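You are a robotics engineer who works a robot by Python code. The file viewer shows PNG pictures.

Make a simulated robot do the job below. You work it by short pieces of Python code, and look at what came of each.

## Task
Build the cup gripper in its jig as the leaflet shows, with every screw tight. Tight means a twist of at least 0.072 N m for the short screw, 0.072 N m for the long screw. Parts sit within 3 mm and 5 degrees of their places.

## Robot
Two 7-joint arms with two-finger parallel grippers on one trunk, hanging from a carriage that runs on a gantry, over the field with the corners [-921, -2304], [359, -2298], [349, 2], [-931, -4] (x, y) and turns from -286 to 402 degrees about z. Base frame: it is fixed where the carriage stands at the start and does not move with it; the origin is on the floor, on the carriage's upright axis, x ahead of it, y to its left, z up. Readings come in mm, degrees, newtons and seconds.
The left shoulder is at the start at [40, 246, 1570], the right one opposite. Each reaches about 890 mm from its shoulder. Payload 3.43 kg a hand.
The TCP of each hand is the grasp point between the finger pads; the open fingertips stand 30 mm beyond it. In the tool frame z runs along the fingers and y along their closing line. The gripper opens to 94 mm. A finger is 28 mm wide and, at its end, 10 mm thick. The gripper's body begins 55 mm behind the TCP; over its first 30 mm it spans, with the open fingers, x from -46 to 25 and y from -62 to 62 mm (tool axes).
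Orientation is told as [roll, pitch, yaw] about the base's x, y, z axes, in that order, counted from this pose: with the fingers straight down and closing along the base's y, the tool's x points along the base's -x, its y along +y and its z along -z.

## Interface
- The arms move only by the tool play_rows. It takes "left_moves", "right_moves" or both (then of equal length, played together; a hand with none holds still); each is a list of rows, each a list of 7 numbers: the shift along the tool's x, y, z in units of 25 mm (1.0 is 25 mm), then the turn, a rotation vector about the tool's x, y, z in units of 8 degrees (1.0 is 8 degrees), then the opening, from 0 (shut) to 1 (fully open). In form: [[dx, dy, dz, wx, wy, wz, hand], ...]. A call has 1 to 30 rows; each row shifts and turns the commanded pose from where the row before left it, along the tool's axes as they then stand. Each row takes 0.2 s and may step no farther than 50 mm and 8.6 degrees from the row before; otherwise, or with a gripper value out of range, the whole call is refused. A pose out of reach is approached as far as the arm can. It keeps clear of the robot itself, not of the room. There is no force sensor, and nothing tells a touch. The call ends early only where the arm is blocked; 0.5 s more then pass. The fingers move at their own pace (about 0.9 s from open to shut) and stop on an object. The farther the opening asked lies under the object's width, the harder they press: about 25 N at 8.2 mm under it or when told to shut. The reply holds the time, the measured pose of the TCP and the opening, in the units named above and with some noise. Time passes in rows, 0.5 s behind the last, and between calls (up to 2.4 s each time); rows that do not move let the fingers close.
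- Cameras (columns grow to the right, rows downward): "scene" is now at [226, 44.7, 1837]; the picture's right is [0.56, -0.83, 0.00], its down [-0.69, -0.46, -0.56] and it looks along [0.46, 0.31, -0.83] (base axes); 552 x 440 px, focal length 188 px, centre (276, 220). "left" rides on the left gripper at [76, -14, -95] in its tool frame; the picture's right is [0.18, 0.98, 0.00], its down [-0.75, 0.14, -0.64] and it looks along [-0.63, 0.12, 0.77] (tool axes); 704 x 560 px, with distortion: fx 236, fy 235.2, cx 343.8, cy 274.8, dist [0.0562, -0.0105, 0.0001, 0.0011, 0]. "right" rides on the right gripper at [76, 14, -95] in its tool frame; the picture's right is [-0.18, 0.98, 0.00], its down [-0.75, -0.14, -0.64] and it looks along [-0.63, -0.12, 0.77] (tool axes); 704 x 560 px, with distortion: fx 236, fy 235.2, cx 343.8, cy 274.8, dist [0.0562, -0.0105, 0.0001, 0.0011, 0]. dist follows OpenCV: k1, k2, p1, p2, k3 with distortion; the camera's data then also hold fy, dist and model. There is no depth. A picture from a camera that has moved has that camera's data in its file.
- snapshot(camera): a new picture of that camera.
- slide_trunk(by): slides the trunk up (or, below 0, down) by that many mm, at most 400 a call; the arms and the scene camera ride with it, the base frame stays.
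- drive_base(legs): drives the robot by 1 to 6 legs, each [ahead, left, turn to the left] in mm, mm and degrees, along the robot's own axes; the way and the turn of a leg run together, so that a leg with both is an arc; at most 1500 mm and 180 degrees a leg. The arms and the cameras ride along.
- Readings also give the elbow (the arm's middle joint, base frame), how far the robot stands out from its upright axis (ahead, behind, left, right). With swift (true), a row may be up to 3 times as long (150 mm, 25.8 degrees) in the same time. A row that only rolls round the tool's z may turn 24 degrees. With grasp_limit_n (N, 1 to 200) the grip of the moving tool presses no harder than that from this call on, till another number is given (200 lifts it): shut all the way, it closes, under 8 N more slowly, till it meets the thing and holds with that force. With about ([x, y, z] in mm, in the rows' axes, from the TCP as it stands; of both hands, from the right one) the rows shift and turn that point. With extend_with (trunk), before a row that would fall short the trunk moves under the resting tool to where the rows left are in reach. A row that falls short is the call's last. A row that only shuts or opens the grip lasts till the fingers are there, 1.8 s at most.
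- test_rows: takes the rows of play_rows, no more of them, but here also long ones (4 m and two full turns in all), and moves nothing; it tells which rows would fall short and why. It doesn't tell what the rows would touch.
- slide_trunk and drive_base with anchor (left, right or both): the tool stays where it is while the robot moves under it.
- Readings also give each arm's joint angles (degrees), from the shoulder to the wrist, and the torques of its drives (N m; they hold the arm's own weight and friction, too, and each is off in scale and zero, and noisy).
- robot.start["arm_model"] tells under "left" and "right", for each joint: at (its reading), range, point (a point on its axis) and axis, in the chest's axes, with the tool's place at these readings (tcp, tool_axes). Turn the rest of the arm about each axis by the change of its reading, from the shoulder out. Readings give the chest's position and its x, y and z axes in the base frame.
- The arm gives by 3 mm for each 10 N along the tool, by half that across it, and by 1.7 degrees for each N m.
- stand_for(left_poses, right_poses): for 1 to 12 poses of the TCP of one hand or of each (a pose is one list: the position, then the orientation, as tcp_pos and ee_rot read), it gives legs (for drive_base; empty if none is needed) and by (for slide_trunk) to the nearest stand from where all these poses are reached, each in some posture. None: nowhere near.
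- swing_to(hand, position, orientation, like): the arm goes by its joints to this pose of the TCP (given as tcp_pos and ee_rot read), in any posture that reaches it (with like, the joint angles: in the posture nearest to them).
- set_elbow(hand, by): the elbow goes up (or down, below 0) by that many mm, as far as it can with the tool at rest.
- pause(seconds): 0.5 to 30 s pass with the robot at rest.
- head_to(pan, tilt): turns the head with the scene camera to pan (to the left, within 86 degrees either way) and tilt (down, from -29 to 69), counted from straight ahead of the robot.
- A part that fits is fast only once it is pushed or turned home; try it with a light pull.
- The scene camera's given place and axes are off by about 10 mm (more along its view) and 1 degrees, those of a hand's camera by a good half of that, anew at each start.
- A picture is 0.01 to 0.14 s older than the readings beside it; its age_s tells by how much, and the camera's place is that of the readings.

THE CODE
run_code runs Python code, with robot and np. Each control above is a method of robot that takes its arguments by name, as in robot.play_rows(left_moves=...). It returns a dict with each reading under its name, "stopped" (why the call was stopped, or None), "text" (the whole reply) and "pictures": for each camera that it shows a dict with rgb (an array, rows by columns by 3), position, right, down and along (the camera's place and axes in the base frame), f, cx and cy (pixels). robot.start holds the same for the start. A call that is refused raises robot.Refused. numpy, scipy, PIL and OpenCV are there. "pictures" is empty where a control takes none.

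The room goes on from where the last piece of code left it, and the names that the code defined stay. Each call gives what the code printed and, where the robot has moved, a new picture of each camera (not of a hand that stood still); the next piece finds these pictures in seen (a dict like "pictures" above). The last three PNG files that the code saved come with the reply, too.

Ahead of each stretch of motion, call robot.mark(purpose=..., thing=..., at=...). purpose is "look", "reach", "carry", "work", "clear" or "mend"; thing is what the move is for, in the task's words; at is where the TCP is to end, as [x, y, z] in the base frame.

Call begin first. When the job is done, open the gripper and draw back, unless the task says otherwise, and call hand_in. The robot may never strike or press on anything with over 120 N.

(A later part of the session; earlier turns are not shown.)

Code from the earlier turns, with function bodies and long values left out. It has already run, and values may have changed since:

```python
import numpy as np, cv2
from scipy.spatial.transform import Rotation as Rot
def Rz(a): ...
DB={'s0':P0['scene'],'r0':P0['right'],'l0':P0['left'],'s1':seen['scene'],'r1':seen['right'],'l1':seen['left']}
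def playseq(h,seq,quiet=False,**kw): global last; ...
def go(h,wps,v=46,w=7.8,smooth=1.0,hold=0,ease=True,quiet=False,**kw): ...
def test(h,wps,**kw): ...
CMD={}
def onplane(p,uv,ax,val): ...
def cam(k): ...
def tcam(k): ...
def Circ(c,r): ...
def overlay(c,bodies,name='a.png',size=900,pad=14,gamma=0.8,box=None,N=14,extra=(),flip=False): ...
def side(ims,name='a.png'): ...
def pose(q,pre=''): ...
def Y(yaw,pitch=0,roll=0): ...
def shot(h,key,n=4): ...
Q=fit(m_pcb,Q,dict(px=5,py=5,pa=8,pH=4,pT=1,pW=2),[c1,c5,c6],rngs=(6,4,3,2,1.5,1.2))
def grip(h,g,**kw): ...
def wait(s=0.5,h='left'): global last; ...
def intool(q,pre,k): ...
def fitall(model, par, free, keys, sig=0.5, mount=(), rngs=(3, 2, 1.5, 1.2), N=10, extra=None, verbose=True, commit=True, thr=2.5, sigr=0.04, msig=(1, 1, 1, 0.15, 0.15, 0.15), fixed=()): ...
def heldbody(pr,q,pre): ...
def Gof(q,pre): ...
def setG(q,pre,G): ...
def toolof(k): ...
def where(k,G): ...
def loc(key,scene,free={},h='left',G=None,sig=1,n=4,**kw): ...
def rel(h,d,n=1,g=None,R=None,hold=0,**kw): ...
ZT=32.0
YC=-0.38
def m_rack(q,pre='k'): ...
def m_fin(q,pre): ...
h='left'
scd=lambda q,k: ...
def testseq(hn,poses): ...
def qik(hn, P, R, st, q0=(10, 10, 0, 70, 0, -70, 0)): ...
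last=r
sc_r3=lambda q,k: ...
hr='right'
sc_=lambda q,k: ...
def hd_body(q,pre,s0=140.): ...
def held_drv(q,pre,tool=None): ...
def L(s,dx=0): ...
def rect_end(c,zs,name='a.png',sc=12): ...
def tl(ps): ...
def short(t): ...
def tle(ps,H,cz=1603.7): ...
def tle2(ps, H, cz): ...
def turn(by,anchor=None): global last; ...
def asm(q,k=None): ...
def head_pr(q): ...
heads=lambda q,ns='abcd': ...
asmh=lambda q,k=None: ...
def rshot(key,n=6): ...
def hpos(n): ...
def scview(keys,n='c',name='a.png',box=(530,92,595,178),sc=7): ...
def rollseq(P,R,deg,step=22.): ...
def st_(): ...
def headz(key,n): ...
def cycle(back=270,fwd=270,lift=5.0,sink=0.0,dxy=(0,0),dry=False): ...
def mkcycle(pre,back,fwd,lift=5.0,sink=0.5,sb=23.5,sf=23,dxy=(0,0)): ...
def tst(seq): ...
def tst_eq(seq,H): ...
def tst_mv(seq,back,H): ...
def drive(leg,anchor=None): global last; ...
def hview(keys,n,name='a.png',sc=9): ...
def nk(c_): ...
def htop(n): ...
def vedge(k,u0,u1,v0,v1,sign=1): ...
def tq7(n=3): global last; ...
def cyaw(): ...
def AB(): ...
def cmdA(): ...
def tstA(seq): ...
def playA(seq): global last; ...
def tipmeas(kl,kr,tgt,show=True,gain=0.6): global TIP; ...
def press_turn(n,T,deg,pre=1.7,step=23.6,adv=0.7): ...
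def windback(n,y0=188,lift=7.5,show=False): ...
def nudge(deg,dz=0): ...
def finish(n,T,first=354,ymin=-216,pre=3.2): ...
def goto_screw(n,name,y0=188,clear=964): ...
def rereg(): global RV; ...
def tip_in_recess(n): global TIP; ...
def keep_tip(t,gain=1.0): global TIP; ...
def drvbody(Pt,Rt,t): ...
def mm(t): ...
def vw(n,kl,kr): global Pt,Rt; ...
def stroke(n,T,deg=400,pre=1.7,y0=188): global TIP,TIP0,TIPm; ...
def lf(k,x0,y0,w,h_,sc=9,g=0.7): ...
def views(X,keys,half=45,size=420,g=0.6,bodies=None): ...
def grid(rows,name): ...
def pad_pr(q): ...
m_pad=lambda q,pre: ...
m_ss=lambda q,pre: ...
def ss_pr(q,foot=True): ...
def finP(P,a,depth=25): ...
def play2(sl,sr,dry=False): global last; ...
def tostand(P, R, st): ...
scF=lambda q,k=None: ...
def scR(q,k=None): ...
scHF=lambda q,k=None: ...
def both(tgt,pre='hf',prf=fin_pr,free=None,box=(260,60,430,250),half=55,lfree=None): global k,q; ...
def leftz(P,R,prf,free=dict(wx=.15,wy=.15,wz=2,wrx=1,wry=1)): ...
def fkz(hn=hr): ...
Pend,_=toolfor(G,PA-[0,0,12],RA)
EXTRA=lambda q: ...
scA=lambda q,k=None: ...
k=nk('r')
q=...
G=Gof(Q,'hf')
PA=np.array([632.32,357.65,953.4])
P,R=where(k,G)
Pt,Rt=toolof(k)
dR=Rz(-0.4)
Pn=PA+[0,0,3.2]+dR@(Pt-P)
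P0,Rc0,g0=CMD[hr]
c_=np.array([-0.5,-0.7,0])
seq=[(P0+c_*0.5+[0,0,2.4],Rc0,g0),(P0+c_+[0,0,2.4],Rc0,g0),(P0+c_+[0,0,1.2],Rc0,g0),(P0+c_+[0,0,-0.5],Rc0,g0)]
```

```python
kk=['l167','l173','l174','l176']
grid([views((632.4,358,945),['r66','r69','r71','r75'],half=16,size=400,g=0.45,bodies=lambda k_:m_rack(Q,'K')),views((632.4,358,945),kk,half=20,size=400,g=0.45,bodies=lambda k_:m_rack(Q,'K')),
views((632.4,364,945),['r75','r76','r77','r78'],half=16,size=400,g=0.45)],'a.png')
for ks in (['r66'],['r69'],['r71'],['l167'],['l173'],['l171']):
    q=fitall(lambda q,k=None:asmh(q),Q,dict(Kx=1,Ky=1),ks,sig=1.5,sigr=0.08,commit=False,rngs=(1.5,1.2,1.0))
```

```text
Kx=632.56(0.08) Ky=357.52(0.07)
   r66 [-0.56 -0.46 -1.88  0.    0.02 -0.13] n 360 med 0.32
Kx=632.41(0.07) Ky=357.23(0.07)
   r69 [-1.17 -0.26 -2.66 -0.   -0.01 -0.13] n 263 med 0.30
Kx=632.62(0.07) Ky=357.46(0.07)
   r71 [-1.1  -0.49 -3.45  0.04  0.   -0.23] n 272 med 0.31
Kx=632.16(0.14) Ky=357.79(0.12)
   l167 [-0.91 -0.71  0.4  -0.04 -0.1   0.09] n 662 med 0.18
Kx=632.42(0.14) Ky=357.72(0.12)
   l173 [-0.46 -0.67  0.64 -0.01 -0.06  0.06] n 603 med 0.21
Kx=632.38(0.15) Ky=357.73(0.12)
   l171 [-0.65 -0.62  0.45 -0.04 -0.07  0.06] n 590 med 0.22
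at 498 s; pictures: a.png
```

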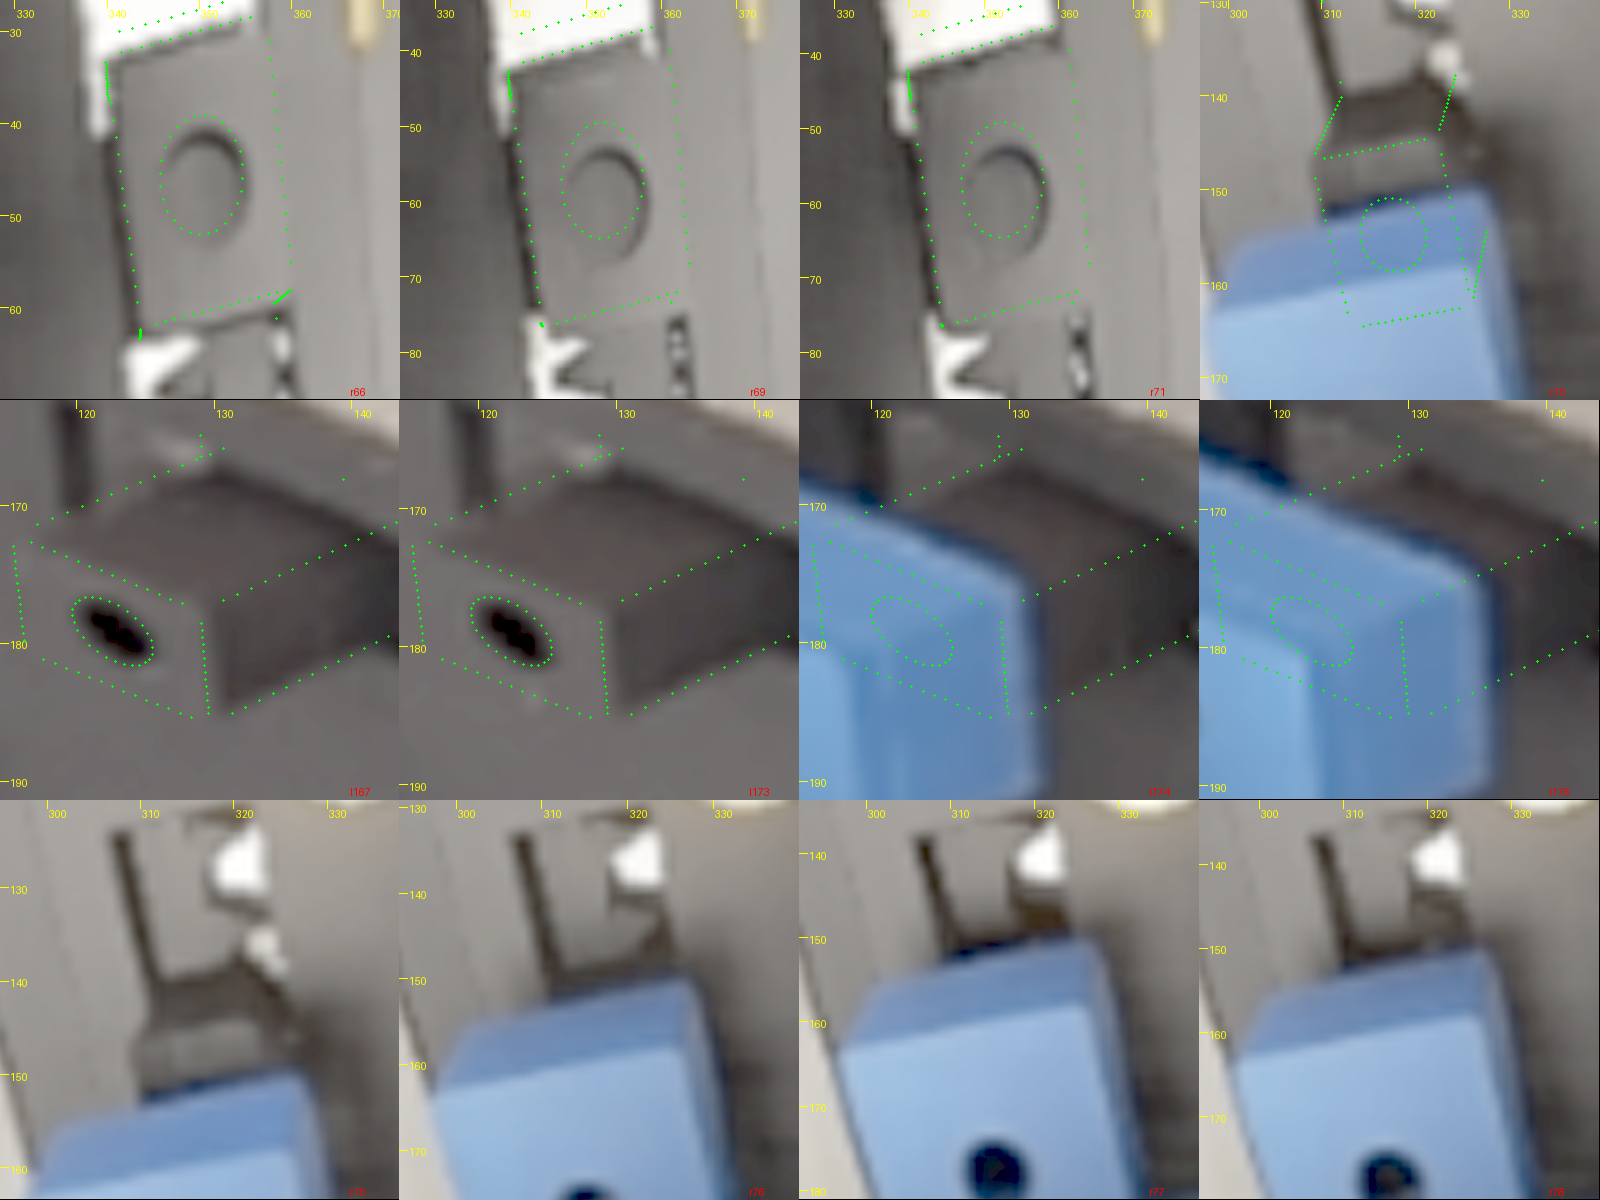

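```python
PA=np.array([632.45,358.1,953.4])
robot.mark(purpose='carry',thing='second blue finger',at=[float(x) for x in Pend])
P0,Rc0,g0=CMD[hr];c_=P0+np.array([0.3,0.3,1.5])
seq=[(c_+[0,0,1.3],Rc0,g0),(c_,Rc0,g0)]+[(c_+[0.5*np.cos(a),0.5*np.sin(a),0],Rc0,g0) for a in np.radians([45,135,225,315,45])]+[(c_,Rc0,g0),(c_+[0,0,-1.3],Rc0,g0)]
playseq(hr,seq+[seq[-1]])
e1,e2=both(PA,box=(230,0,460,250))
```

```text
right t=500.0 stop=None P=[ 648.6  331.5 1027.9] rpy=[0.2, 0.1, -89.9] gap=25.7 dP=[-0.71 -2.09 -1.28] dR=[-0.26 -0.04 -0.49]
   q=[10.9, -5.5, -29.9, 78.3, 49.1, -90.5, 128.1] tq=[12.89, -7.53, -0.04, 6.73, 0.0, 0.08, -0.11] chestz=1570.6
tool [ 648.78  330.87 1028.08] cmd-tool [0.53 2.71 1.1 ] rot [0.13 0.06 0.1 ]
r79 part at [632.65 358.08 950.  ] a 90.25 rx 0.25 ry 0.52
err right [ 0.2  -0.02 -3.4 ]
err left  [-0.34  0.02 -3.64]
at 500 s; pictures: scene, a.png
```

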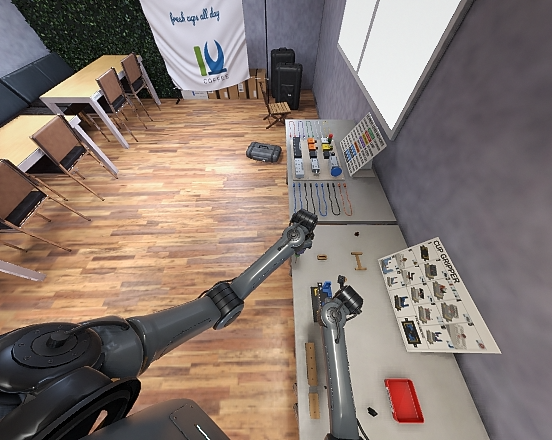

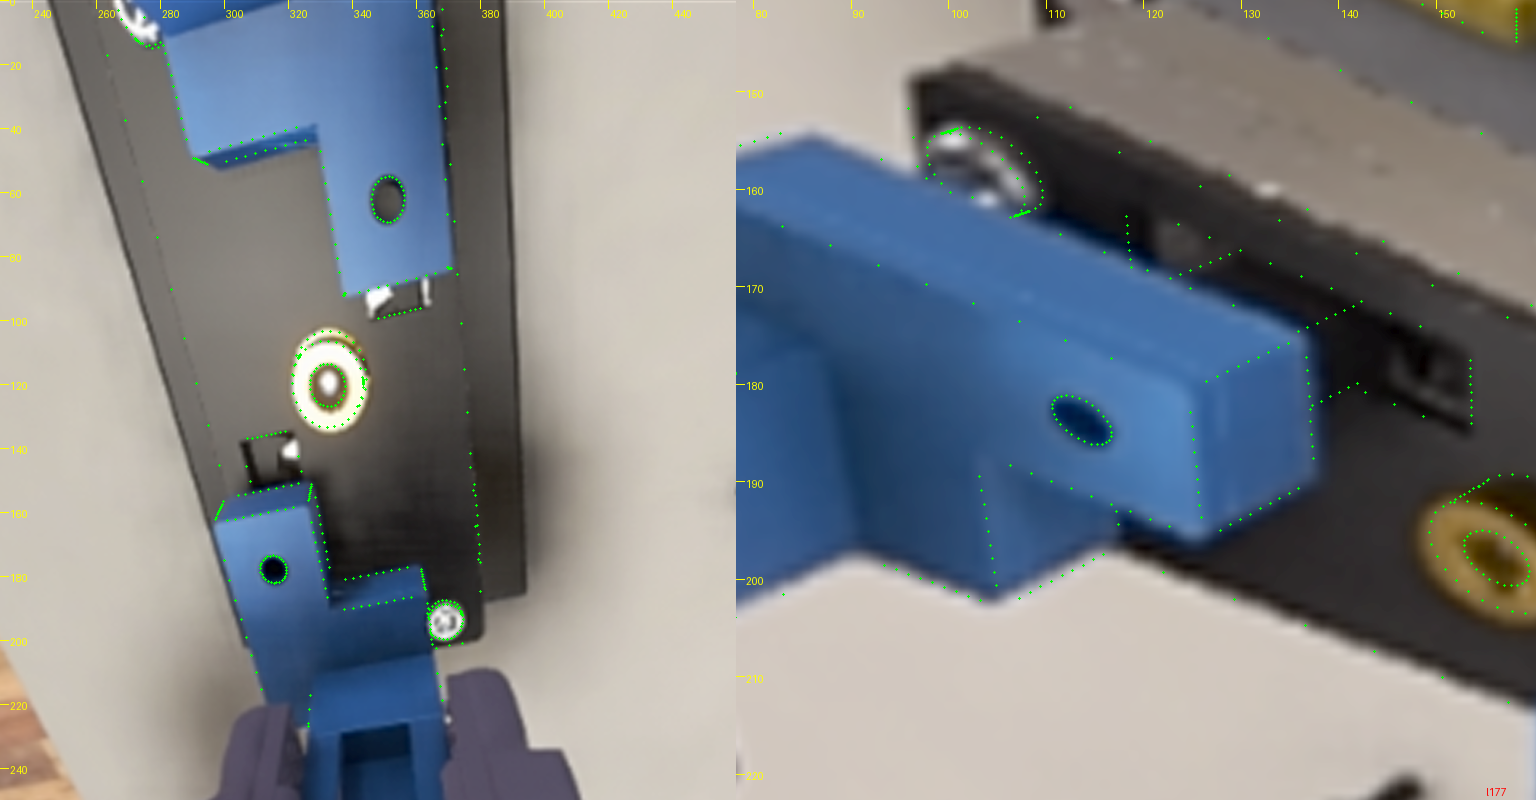

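```python
rel(hr,(-0.1,0,-11.8),4,hold=1)
e1,e2=both(PA,box=(230,0,460,250))
```

```text
right t=501.1 stop=None P=[ 646.8  329.9 1018.6] rpy=[0.3, 0.5, -89.9] gap=25.7 dP=[-2.41 -3.69  1.22] dR=[ 0.14 -0.14 -0.49]
   q=[10.1, -6.8, -28.1, 77.1, 48.2, -88.0, 127.4] tq=[10.57, -7.03, -0.61, 5.57, 0.0, -0.09, -0.12] chestz=1570.8
tool [ 648.1   330.67 1018.85] cmd-tool [ 1.11  2.91 -1.47] rot [-0.09  0.14  0.14]
r80 part at [632.12 358.19 940.84] a 90.21 rx 0.46 ry 0.43
err right [ -0.33   0.09 -12.56]
err left  [ -0.51  -0.06 -13.21]
at 501 s; pictures: scene, right, a.png
```

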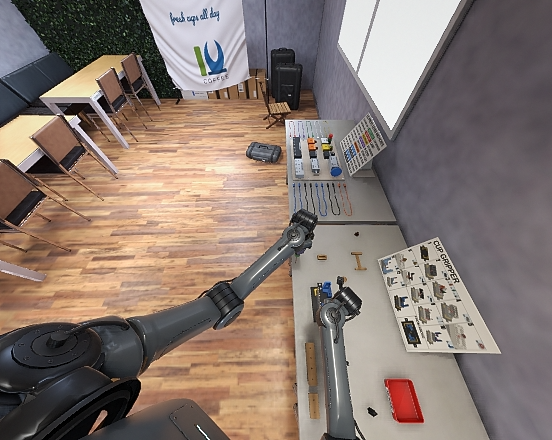

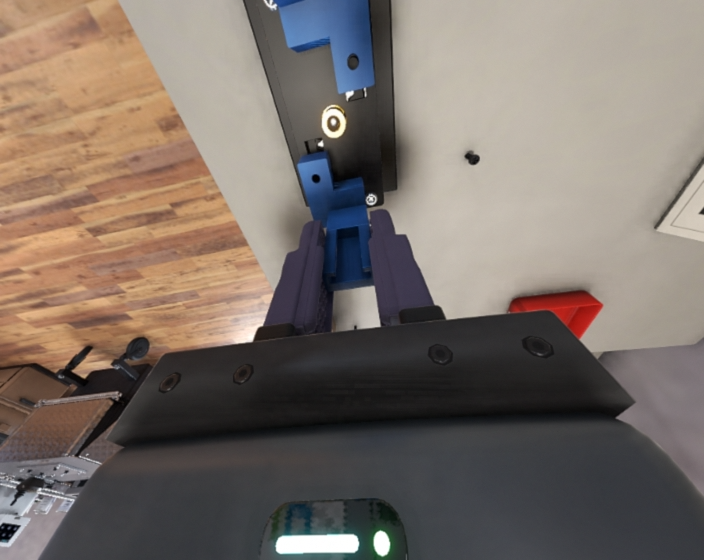

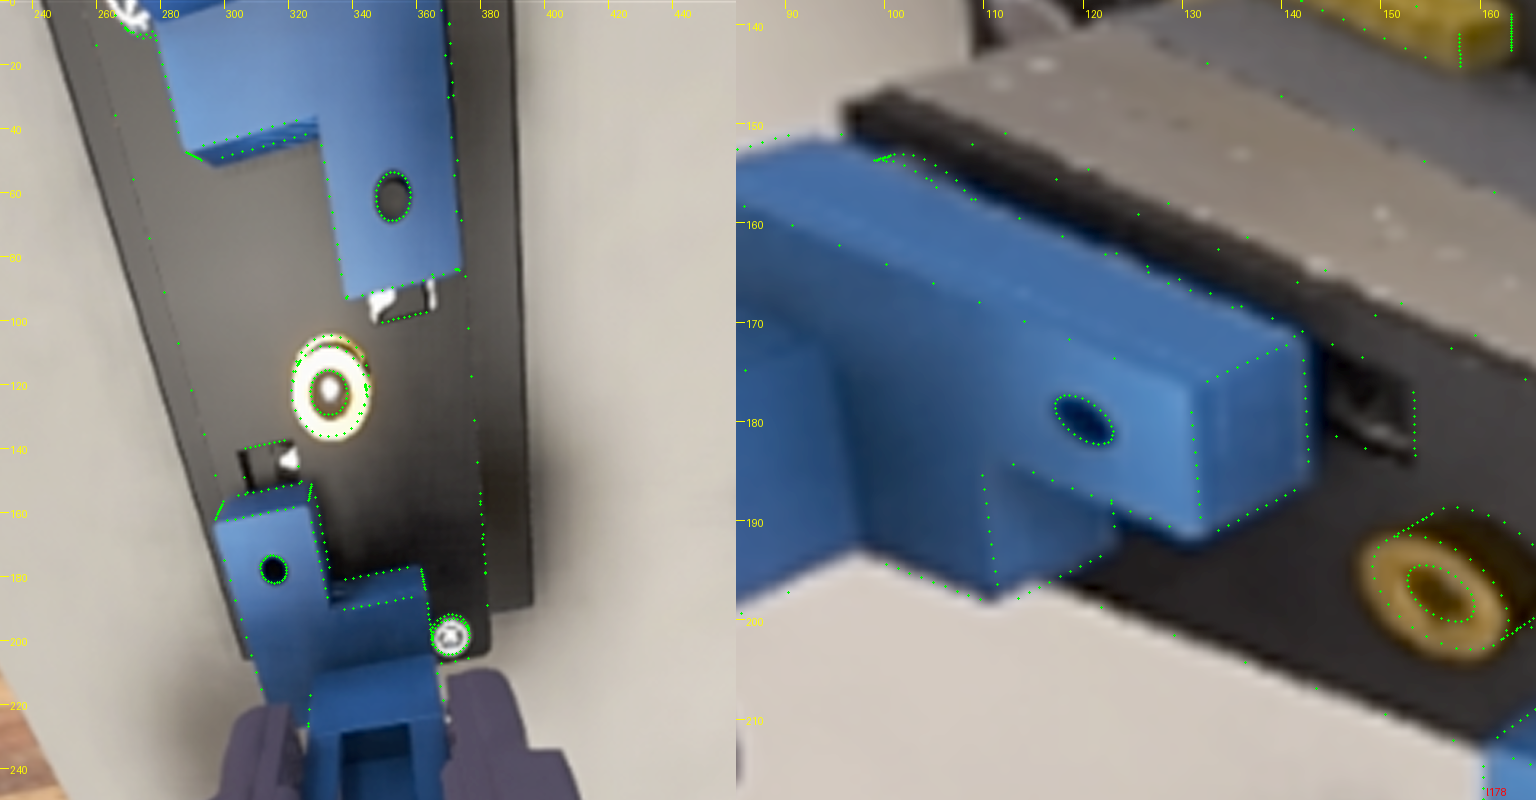

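```python
Q.update(FAx=632.35,FAy=358.1,FAz=941.2,FAa=90.2,FArx=0.,FAry=0.)
P0,Rc0,g0=CMD[hr]
robot.mark(purpose='clear',thing='second blue finger',at=[float(x) for x in P0+[0,0,60]])
playseq(hr,[(P0+[0,0,2.2],Rc0,g0),(P0+[0,0,2.2],Rc0,42)],quiet=True)
P0,Rc0,g0=CMD[hr]
Rg=Y(-75);Pg=np.array([Q['t1x'],Q['t1y'],Q['t1z']-2.5+ZT])-Rg@[0,YC,0];bias=np.array([1.5,3.0,0.8])
Rcg=Rot.from_rotvec(np.radians([0.15,0.1,0.3])).as_matrix()@Rg
robot.mark(purpose='reach',thing='first short screw',at=[float(x) for x in Pg])
wps=[(P0+[0,0,48],Rc0,42,25),(P0+[35,-3,60],Y(-87),36),(Pg+bias+[-3,0,150],Y(-78),26),(Pg+bias+[0,0,22],Rcg,22,35)]
t=test(hr,wps);assert 'every row' in t['text']
go(hr,wps,hold=1,smooth=0.6)
EXTRA=lambda q:m_fin(q,'FB')+m_fin(q,'FA')
scT=lambda q,k=None:asmh(q)+EXTRA(q)+m_ss(q,'t1')
k=nk('r');q=loc(k,scT,dict(t1x=1.5,t1y=1.5,t1z=.3,tR=.2,tr=.2,tL=.3),h=hr,sig=1.0,sigr=0.1,n=6)
Pt,Rt=toolof(k);print('screw in tool',Rt.T@(pose(q,'t1')[0]-Pt))
side(views(pose(q,'t1')[0],[k],half=25,size=700,bodies=lambda k_:m_ss(q,'t1'))+[overlay(cam(k),scT(q),None,size=800,box=(0,0,460,330))],'a.png')
```

```text
10 rows: every row is in reach
right t=504.6 stop=None P=[766.  319.3 915.2] rpy=[-0.2, -0.2, -75.2] gap=22.2 dP=[-2.67 -3.6  -0.9 ] dR=[-0.4   0.04 -0.5 ]
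   q=[20.8, -9.6, 1.6, 47.4, 24.8, -66.7, 111.2] tq=[16.03, -3.38, -1.52, 6.23, 0.07, -0.02, -0.13] chestz=1570.5
t1x=768.12(0.13) t1y=319.54(0.24) t1z=863.86(0.30) tR=4.40(0.09) tr=2.42(0.08) tL=15.65(0.26)
   r81 [ 1.52  0.09  0.86 -0.12 -0.21 -0.02] n 157 med 0.20
tool [767.32 319.79 915.72] cmd-tool [1.35 3.1  0.38] rot [0.52 0.18 0.43]
screw in tool [-0.11  0.73 51.86]
at 505 s; pictures: scene, right, a.png
```

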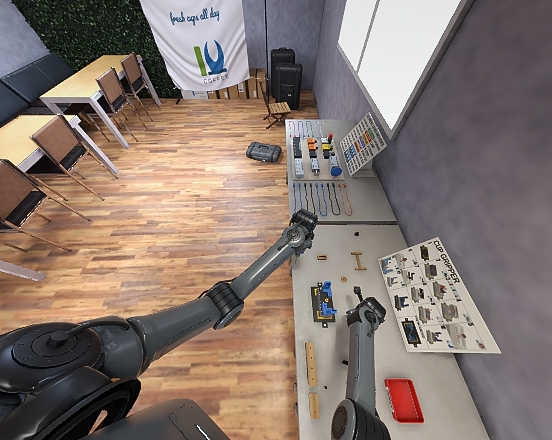

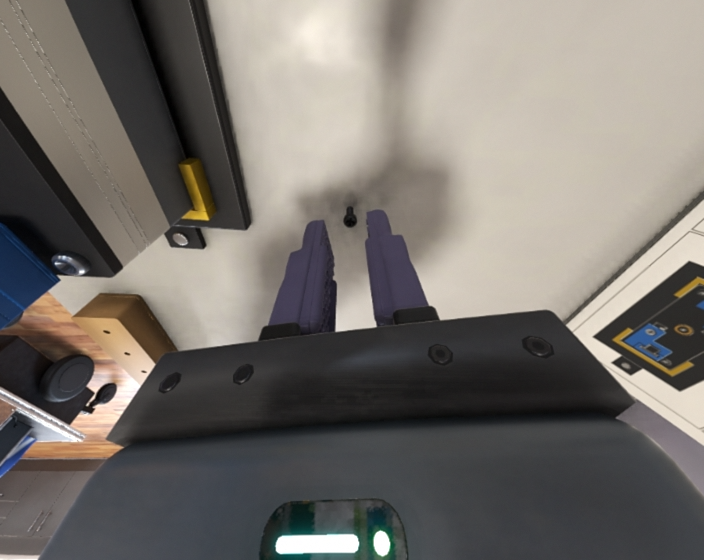

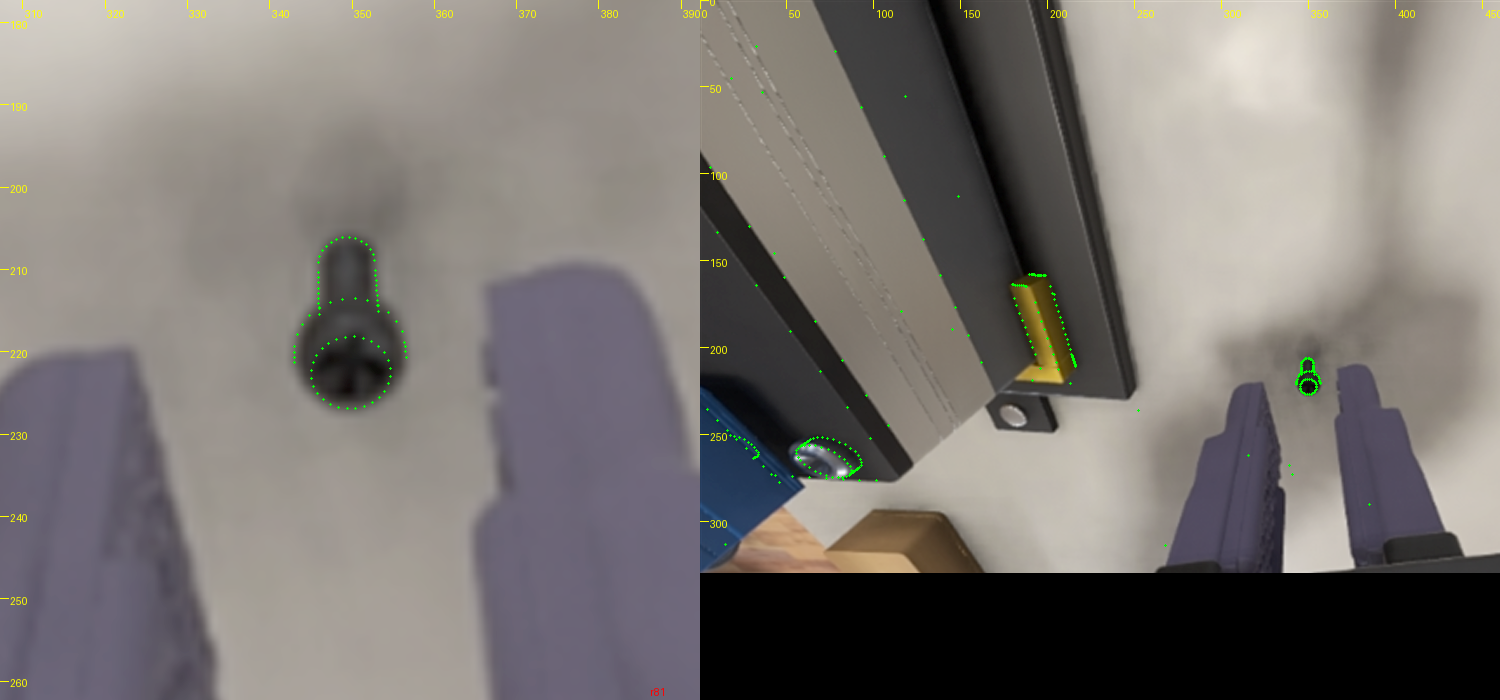

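```python
c=tcam(k)
for uv in [(323.3,219.7),(366,212)]:
    print(onplane(c,uv,0,14.),onplane(c,uv,0,13.),onplane(c,uv,2,30.),onplane(c,uv,2,32.))
# the same for the left hand in an earlier picture with a known gap
for kk in ['l125','l115']:
    print(kk,DB[kk].keys())
side([overlay(cam('l115'),[([Circ((0,0,0),0.01)],np.zeros(3),np.eye(3))],None,size=700,box=(300,200,390,290)),overlay(cam(k),[([Circ((0,0,0),0.01)],np.zeros(3),np.eye(3))],None,size=700,box=(300,190,390,280))],'a.png')
```

```text
[ 14.   -12.08  28.98] [ 13.   -12.47  31.08] [ 13.51 -12.27  30.  ] [ 12.56 -12.64  32.  ]
[14.   11.59 29.41] [13.   11.61 31.51] [13.72 11.59 30.  ] [12.77 11.62 32.  ]
l125 dict_keys(['position', 'right', 'down', 'along', 'f', 'cx', 'cy', 'fy', 'dist', 'model', 'age_s', 'rgb', 'cmd', 'meas', 'cam', 'q', 'gap', 'Pfk', 'tool'])
l115 dict_keys(['position', 'right', 'down', 'along', 'f', 'cx', 'cy', 'fy', 'dist', 'model', 'age_s', 'rgb', 'cmd', 'meas', 'cam', 'q', 'gap', 'Pfk', 'tool'])
at 505 s; pictures: a.png
```

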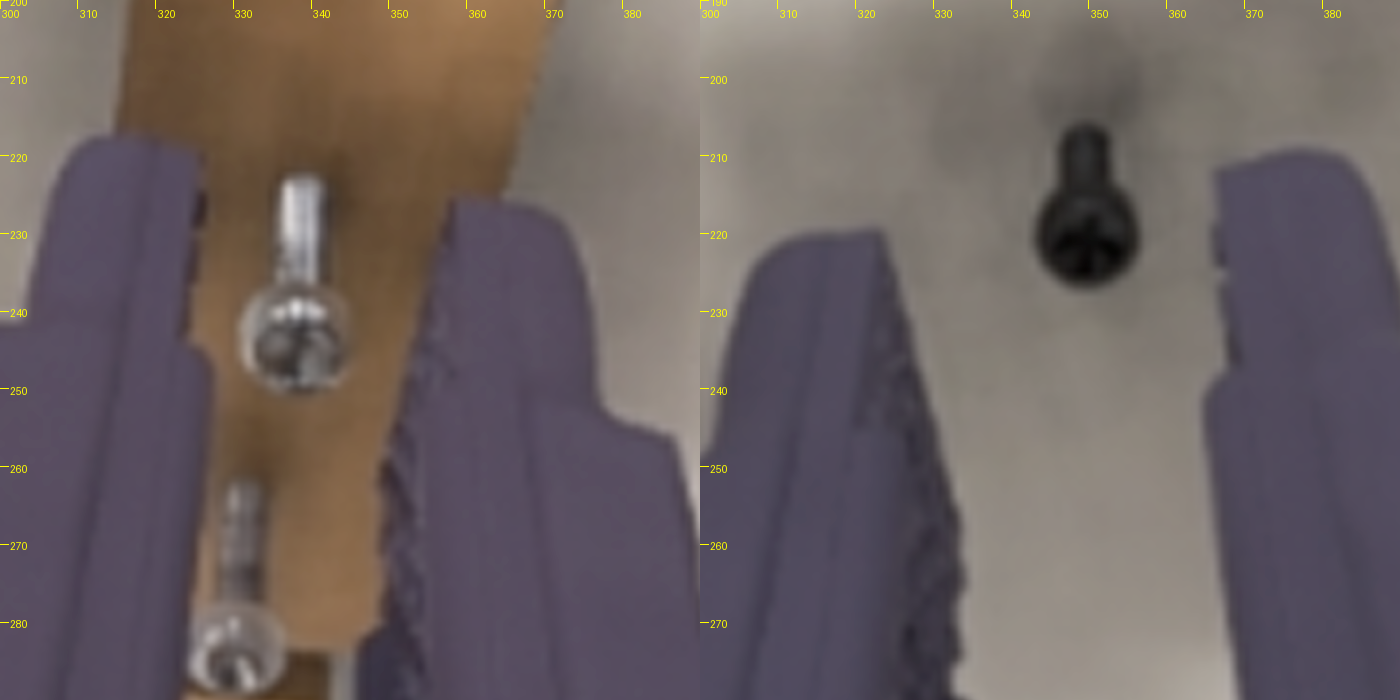

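```python
c=tcam('l115');print(DB['l115']['gap'])
for uv in [(326,219.3),(358,225.4)]:
    print(onplane(c,uv,0,14.),onplane(c,uv,0,13.),onplane(c,uv,2,30.),onplane(c,uv,2,32.))
print([ (kk,DB[kk]['gap']) for kk in ['l114','l116','l117','l118']])
```

```text
18.0
[ 14.   -10.26  30.78] [ 13.   -10.24  32.75] [ 14.39 -10.27  30.  ] [ 13.38 -10.25  32.  ]
[14.    9.15 30.07] [13.    9.46 32.03] [14.03  9.14 30.  ] [13.01  9.46 32.  ]
[('l114', 18.0), ('l116', 8.2), ('l117', 8.2), ('l118', 8.2)]
at 505 s; pictures: none, as the robot has not moved
```

```python
ZR=30.8
Q.update({k_:q[k_] for k_ in ['t1x','t1y']});Q.update(tL=15.7,tR=4.35,tr=2.25)
def screw_in_tool(pre,sc,k=None):
    k=nk('r');q=loc(k,sc,{pre+'x':1.5,pre+'y':1.5,pre+'z':.2},h=hr,sig=0.7,sigr=0.08,n=6,verbose=0)
    Pt,Rt=toolof(k);s=Rt.T@(pose(q,pre)[0]-Pt);print('screw in tool',s);return k,q,s,Rt
Pt,Rt=toolof(k);s=Rt.T@(pose(q,'t1')[0]-Pt)
d=Rt@(s-[0,YC,ZR-2.5]);Rfix=Rot.from_rotvec(0.8*Rot.from_matrix(Rg@Rt.T).as_rotvec()).as_matrix()@CMD[hr][1]
P0=CMD[hr][0]
playseq(hr,[(P0+d*[0.8,0.8,0.45],Rfix,19),(P0+d*[1,1,0.8],Rfix,18),(P0+d,Rfix,18),(P0+d,Rfix,18)])
k,q,s,Rt=screw_in_tool('t1',scT)
side(views(pose(q,'t1')[0],[k],half=25,size=700,bodies=lambda k_:m_ss(q,'t1')),'a.png')
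```

```text
right t=505.5 stop=None P=[767.7 318.1 890.6] rpy=[-0.1, -0.1, -75.3] gap=18.1 dP=[-2.1  -4.83 -1.94] dR=[-0.57 -0.09 -0.7 ]
   q=[24.2, -9.4, 4.7, 38.1, 21.3, -60.3, 113.0] tq=[16.72, -3.11, -1.08, 5.74, 0.04, -0.03, -0.12] chestz=1570.6
tool [769.49 319.   890.66] cmd-tool [0.31 3.93 1.88] rot [0.41 0.1  0.68]
screw in tool [ 0.74 -1.21 26.81]
at 506 s; pictures: scene, right, a.png
```

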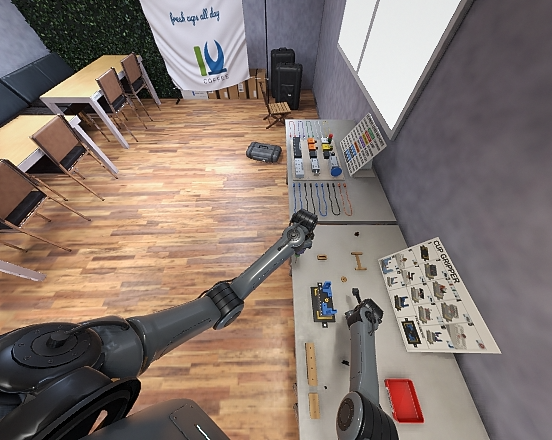

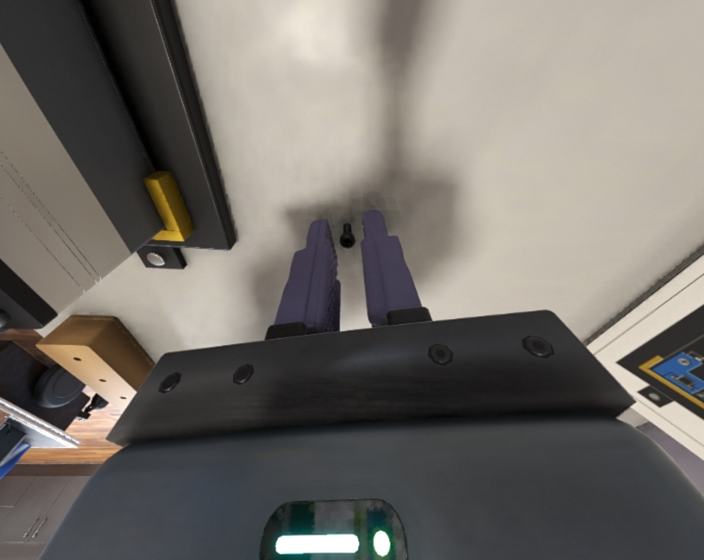

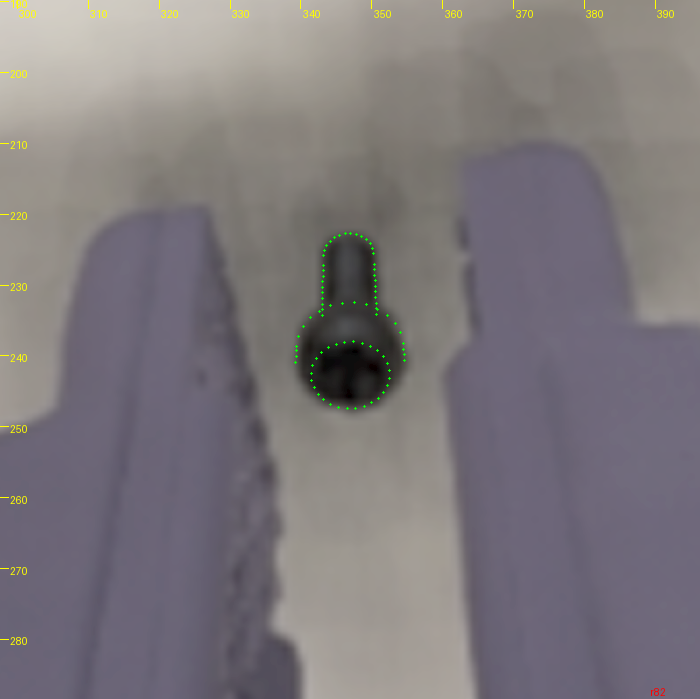

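```python
d=Rt@np.array([0,s[1]-YC,s[2]-(ZR-2.5)])*0.85
rel(hr,d,1,hold=1,g=13,quiet=True)
k,q,s,Rt=screw_in_tool('t1',scT)
if abs(s[1]-YC)<0.9:
    grip(hr,0);wait(0.5,hr)
    setG(Q,'ht',intool(q,'t1',k));Q['hta']=0.;Q['htrx']=0.;Q['htry']=0.
    scHT=lambda q,k=None:[heldbody(ss_pr(q),q,'ht')]
    k=nk('r');shot(hr,k,8)
    q=fitall(scHT,Q,dict(htx=.5,hty=1,htrx=3,htry=1),[k],sig=0.01,sigr=0.001,commit=False,rngs=(2,1.5,1.2));q['_tool']=toolof(k)
    side([overlay(cam(k),scHT(q),None,size=800,box=(320,200,380,270),gamma=0.6)],'a.png')
```

```text
tool [766.04 319.01 891.75] cmd-tool [3.07 3.74 2.06] rot [0.43 0.14 0.68]
screw in tool [ 0.63 -0.35 27.91]
right t=507.1 stop=None P=[767.1 318.  893.1] rpy=[-0.1, -0.1, -75.3] gap=8.1 dP=[-2.02 -4.75 -0.71] dR=[-0.57 -0.09 -0.7 ]
   q=[23.9, -9.5, 4.5, 38.9, 21.6, -60.6, 112.8] tq=[16.8, -3.62, -1.14, 5.72, -0.01, 0.0, -0.1] chestz=1570.6
right t=507.6 stop=None P=[767.1 318.  893.1] rpy=[-0.1, -0.1, -75.3] gap=8.0 dP=[-2.02 -4.75 -0.71] dR=[-0.57 -0.09 -0.7 ]
   q=[23.9, -9.5, 4.5, 38.9, 21.6, -60.6, 112.8] tq=[17.03, -3.41, -1.19, 5.64, 0.01, 0.01, -0.11] chestz=1570.6
htx=-0.73(0.11) hty=-0.61(0.14) htrx=1.66(0.73) htry=0.02(0.54)
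   r84 [ 0.  0.  0. -0.  0.  0.] n 33 med 0.11
at 508 s; pictures: scene, right, a.png
```

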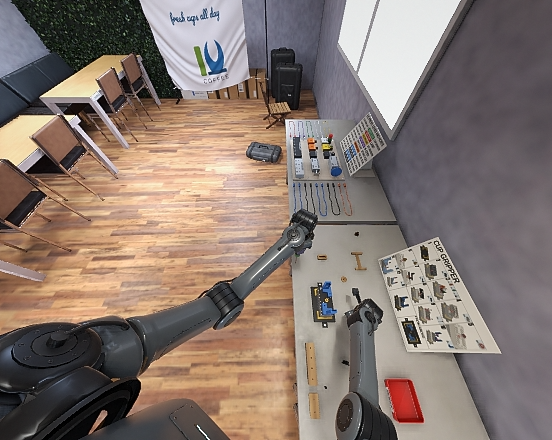

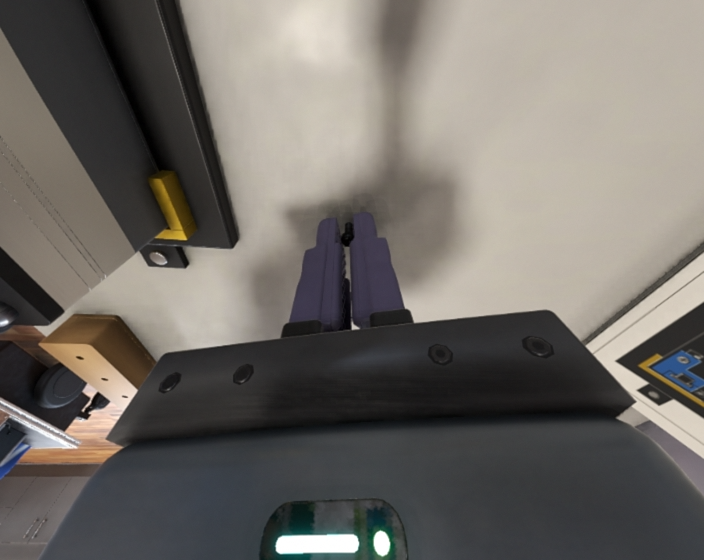

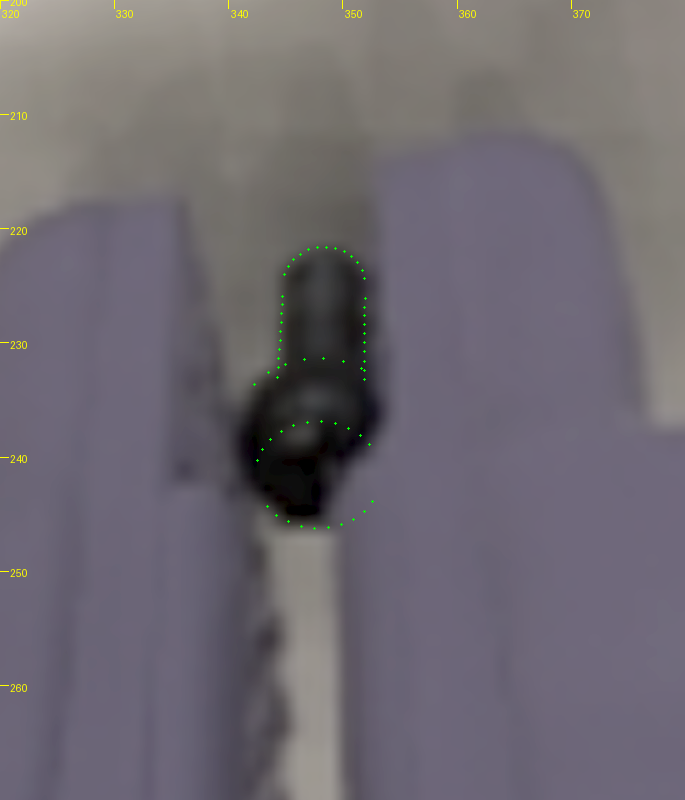

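```python
Q.update({k_:q[k_] for k_ in q if k_.startswith('ht')});Q['htrx']=1.0;GT=Gof(Q,'ht');tipT=GT[0]+GT[1]@[0,0,-Q['tL']];print(tipT)
HA=np.array([632.35,358.1,959.1]);Rt1=Y(-90);Pt1=HA+[0,0,10]-Rt1@tipT
Rc1=Rot.from_rotvec(np.radians([0.2,0.12,0.3])).as_matrix()@Rt1
P0,Rc0,g0=CMD[hr];bias=np.array([1.0,3.0,1.0])
robot.mark(purpose='carry',thing='first short screw',at=[float(x) for x in Pt1-[0,0,22]])
wps=[(P0+[0,0,25],Rc0,0,20),(np.array([755,362,1010.]),Y(-88),0),(np.array([700,366,1028.]),Y(-90),0),(Pt1+bias+[8,1,8],Rc1,0,35),(Pt1+bias,Rc1,0,20)]
t=test(hr,wps);assert 'every row' in t['text']
go(hr,wps,hold=1,smooth=0.5)
scB=lambda q,k=None:asmh(q)+EXTRA(q)+[heldbody(ss_pr(q),q,'ht')]
FF={f'F{n}{c_}':s_ for n in 'AB' for c_,s_ in dict(x=.4,y=.4,z=.2,a=.7,rx=1,ry=1).items()}
k=nk('r');q=loc(k,scB,FF,h=hr,sig=1.5,sigr=0.1,n=8)
Pt,Rt=toolof(k);hole=lambda q,n:pose(q,'F'+n)[0]+pose(q,'F'+n)[1]@[0,0,q['fh']]
print('tip-hole',Pt+Rt@tipT-hole(q,'A'))
side([overlay(cam(k),scB(q),None,size=800,box=(250,20,450,270)),overlay(cam(k),scB(q),None,size=800,box=(320,185,380,255),gamma=0.6)],'a.png')
```

```text
[ 0.73 -0.34 43.61]
8 rows: every row is in reach
right t=510.0 stop=None P=[ 631.4  358.8 1013.7] rpy=[-0.2, -0.2, -90.4] gap=8.0 dP=[-2.29 -1.57 -0.01] dR=[-0.4   0.08 -0.7 ]
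   q=[12.8, -8.9, -27.2, 71.9, 34.9, -87.1, 141.0] tq=[13.7, -8.69, -0.29, 7.03, -0.05, 0.03, -0.14] chestz=1570.1
FAx=631.61(0.14) FAy=357.77(0.16) FAz=941.29(0.19) FAa=90.34(0.33) FArx=2.55(0.45) FAry=1.60(0.55) FBx=662.57(0.09) FBy=405.27(0.11) FBz=941.39(0.18) FBa=-89.93(0.20) FBrx=0.22(0.11) FBry=-0.28(0.13)
   r85 [ 0.54 -0.33 -0.07 -0.07 -0.05  0.02] n 279 med 0.25
tool [ 632.25  358.62 1012.7 ] cmd-tool [1.44 1.75 1.01] rot [ 0.5  -0.15  0.82]
tip-hole [-0.4   2.15 10.  ]
at 510 s; pictures: scene, right, a.png
```

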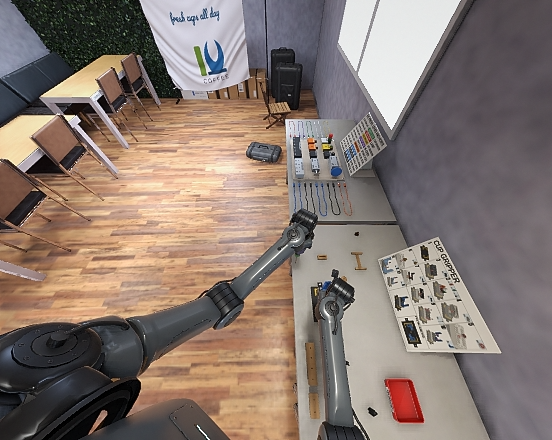

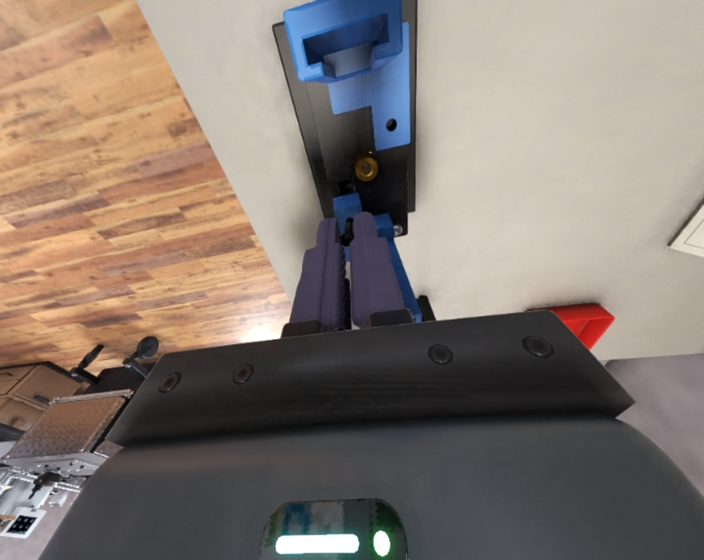

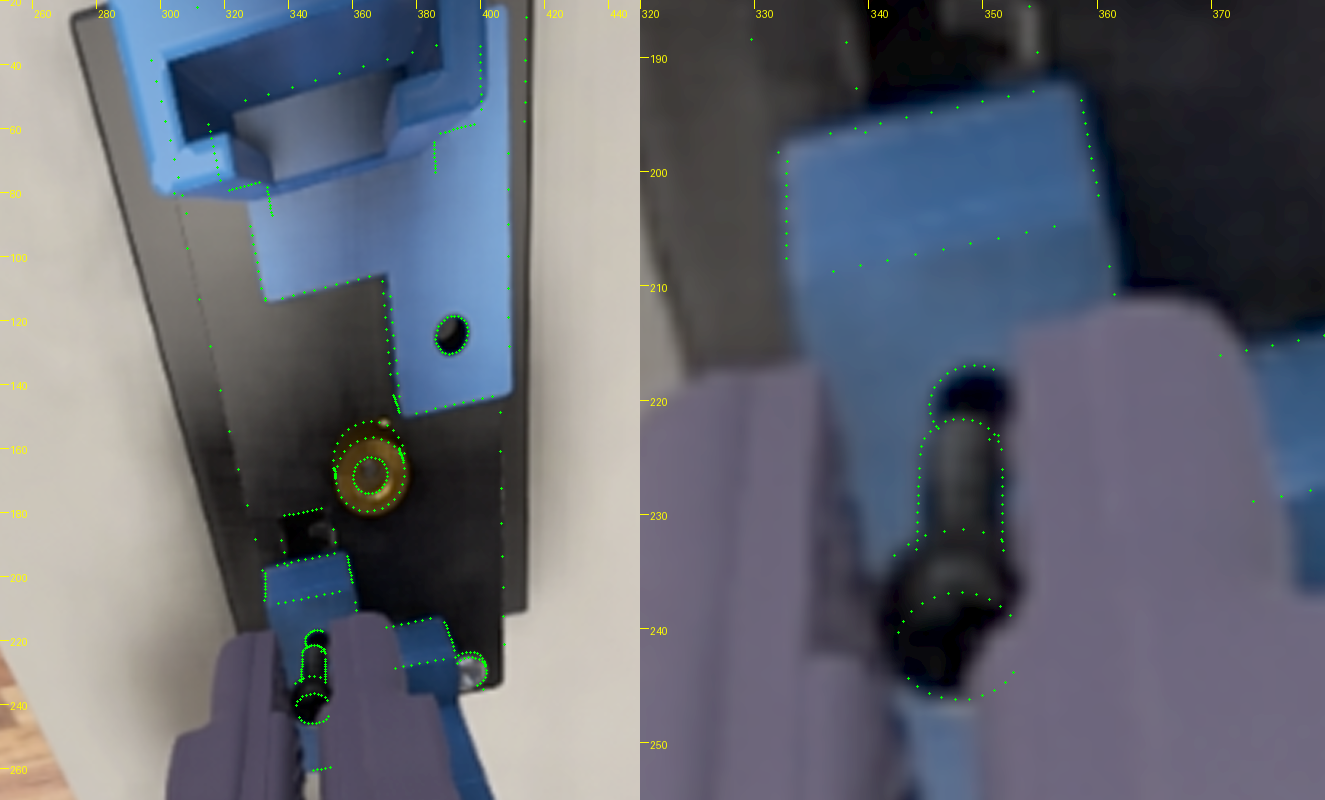

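```python
kl=nk('l');shot(h,kl,8)
Qt=dict(Q);Qt.update(FAx=632.1,FAy=358.2,FArx=2.3,FAry=1.8,FBx=662.9,FBy=405.0,FBrx=-2.3,FBry=-1.8)
FF={f'F{n}{c_}':s_ for n in 'AB' for c_,s_ in dict(x=.6,y=.6,z=.3,a=1,rx=2,ry=2).items()}
scBB=lambda q,k_=None:asmh(q)+EXTRA(q)+([heldbody(ss_pr(q),q,'ht')] if k_ and k_[0]=='r' else [])
q=fitall(scBB,Qt,FF,[k,kl],sig=1.5,sigr=0.1,rngs=(6,4,3,2,1.5,1.2));q['_tool']=toolof(k)
Pt,Rt=toolof(k);print('tip-hole',Pt+Rt@tipT-hole(q,'A'),hole(q,'A'),hole(q,'B'))
side([overlay(cam(k),scBB(q,k),None,size=800,box=(250,0,450,270))]+views((645,385,980),[kl],half=90,size=800,bodies=lambda k_:scBB(q,kl),g=0.7),'a.png')
```

```text
FAx=631.26(0.10) FAy=357.82(0.13) FAz=941.12(0.18) FAa=90.08(0.22) FArx=2.97(0.27) FAry=2.73(0.28) FBx=663.13(0.08) FBy=404.36(0.09) FBz=940.90(0.17) FBa=-89.49(0.11) FBrx=-2.61(0.07) FBry=-2.48(0.09)
   r85 [ 0.29 -0.48 -0.69 -0.1  -0.21  0.1 ] n 329 med 0.22
   l179 [-0.27 -0.55  0.88 -0.04  0.03  0.05] n 609 med 0.18
tip-hole [-0.52  2.07  9.56] [632.11 356.9  958.91] [662.36 405.17 958.69]
at 510 s; pictures: a.png
```

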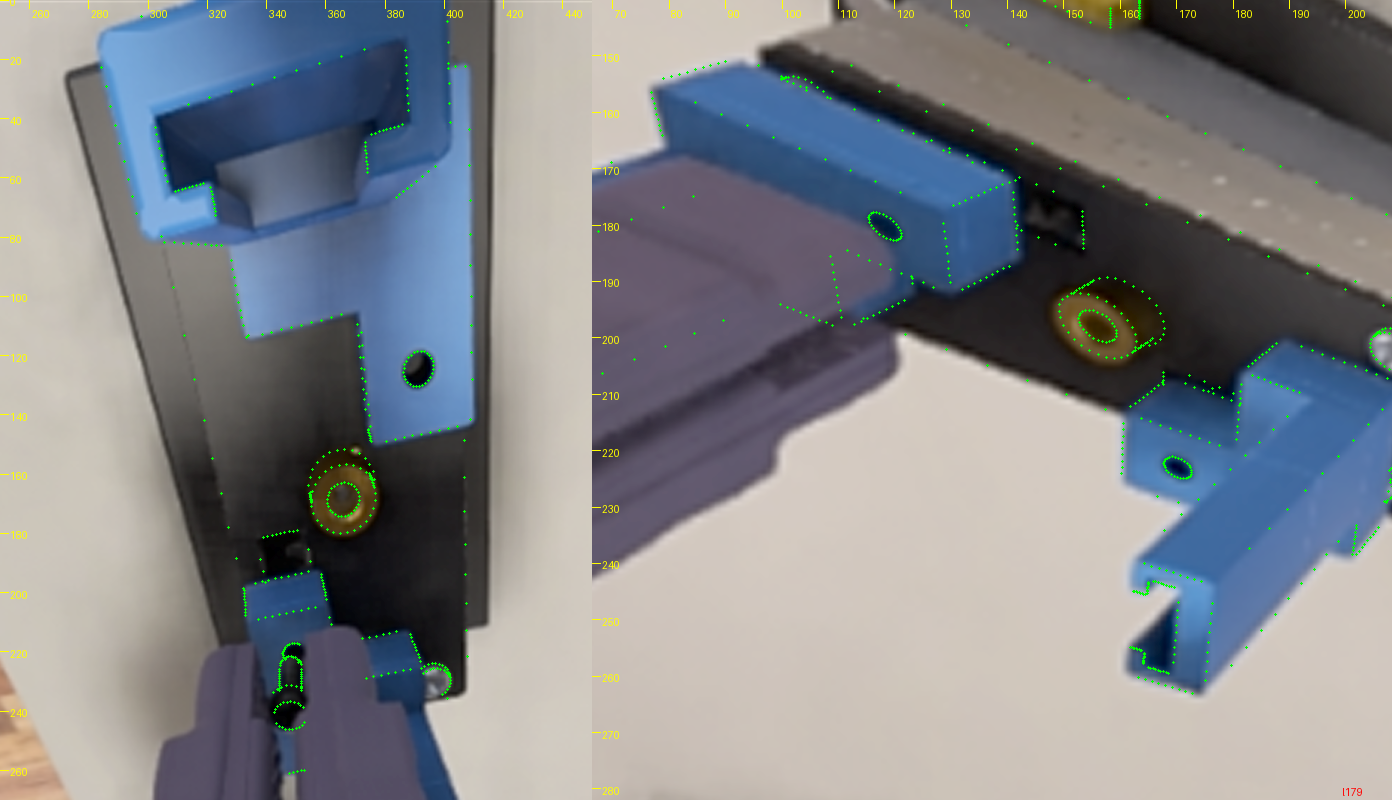

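```python
Q.update({k_:q[k_] for k_ in q if k_[:2] in('FA','FB')})
def scheck(n,show=True):
    global k,q
    k=nk('r');fr={f'F{n}x':.25,f'F{n}y':.25}
    q=loc(k,scB,fr,h=hr,sig=1.2,sigr=0.08,n=8,verbose=0)
    Pt,Rt=toolof(k);e=Pt+Rt@tipT-hole(q,n);print('tip-hole',e,'hole',hole(q,n),'tq4',last['right_joint torques'][3],'tq1',last['right_joint torques'][0])
    if show: side([overlay(cam(k),scB(q),None,size=700,box=(250,20,450,270)),overlay(cam(k),scB(q),None,size=700,box=(320,190,380,255),gamma=0.6),views(hole(q,n),[k],half=14,size=700,g=0.5)[0]],'a.png')
    return e
rel(hr,(0.5,-2.0,-7.5),2,hold=2,quiet=True)
e=scheck('A')
```

```text
tool [ 633.03  355.87 1004.99] cmd-tool [1.15 2.5  1.21] rot [ 0.46 -0.04  0.63]
tip-hole [ 0.42 -0.55  2.48] hole [632.16 356.96 958.91] tq4 6.7 tq1 13.9
at 511 s; pictures: scene, right, a.png
```

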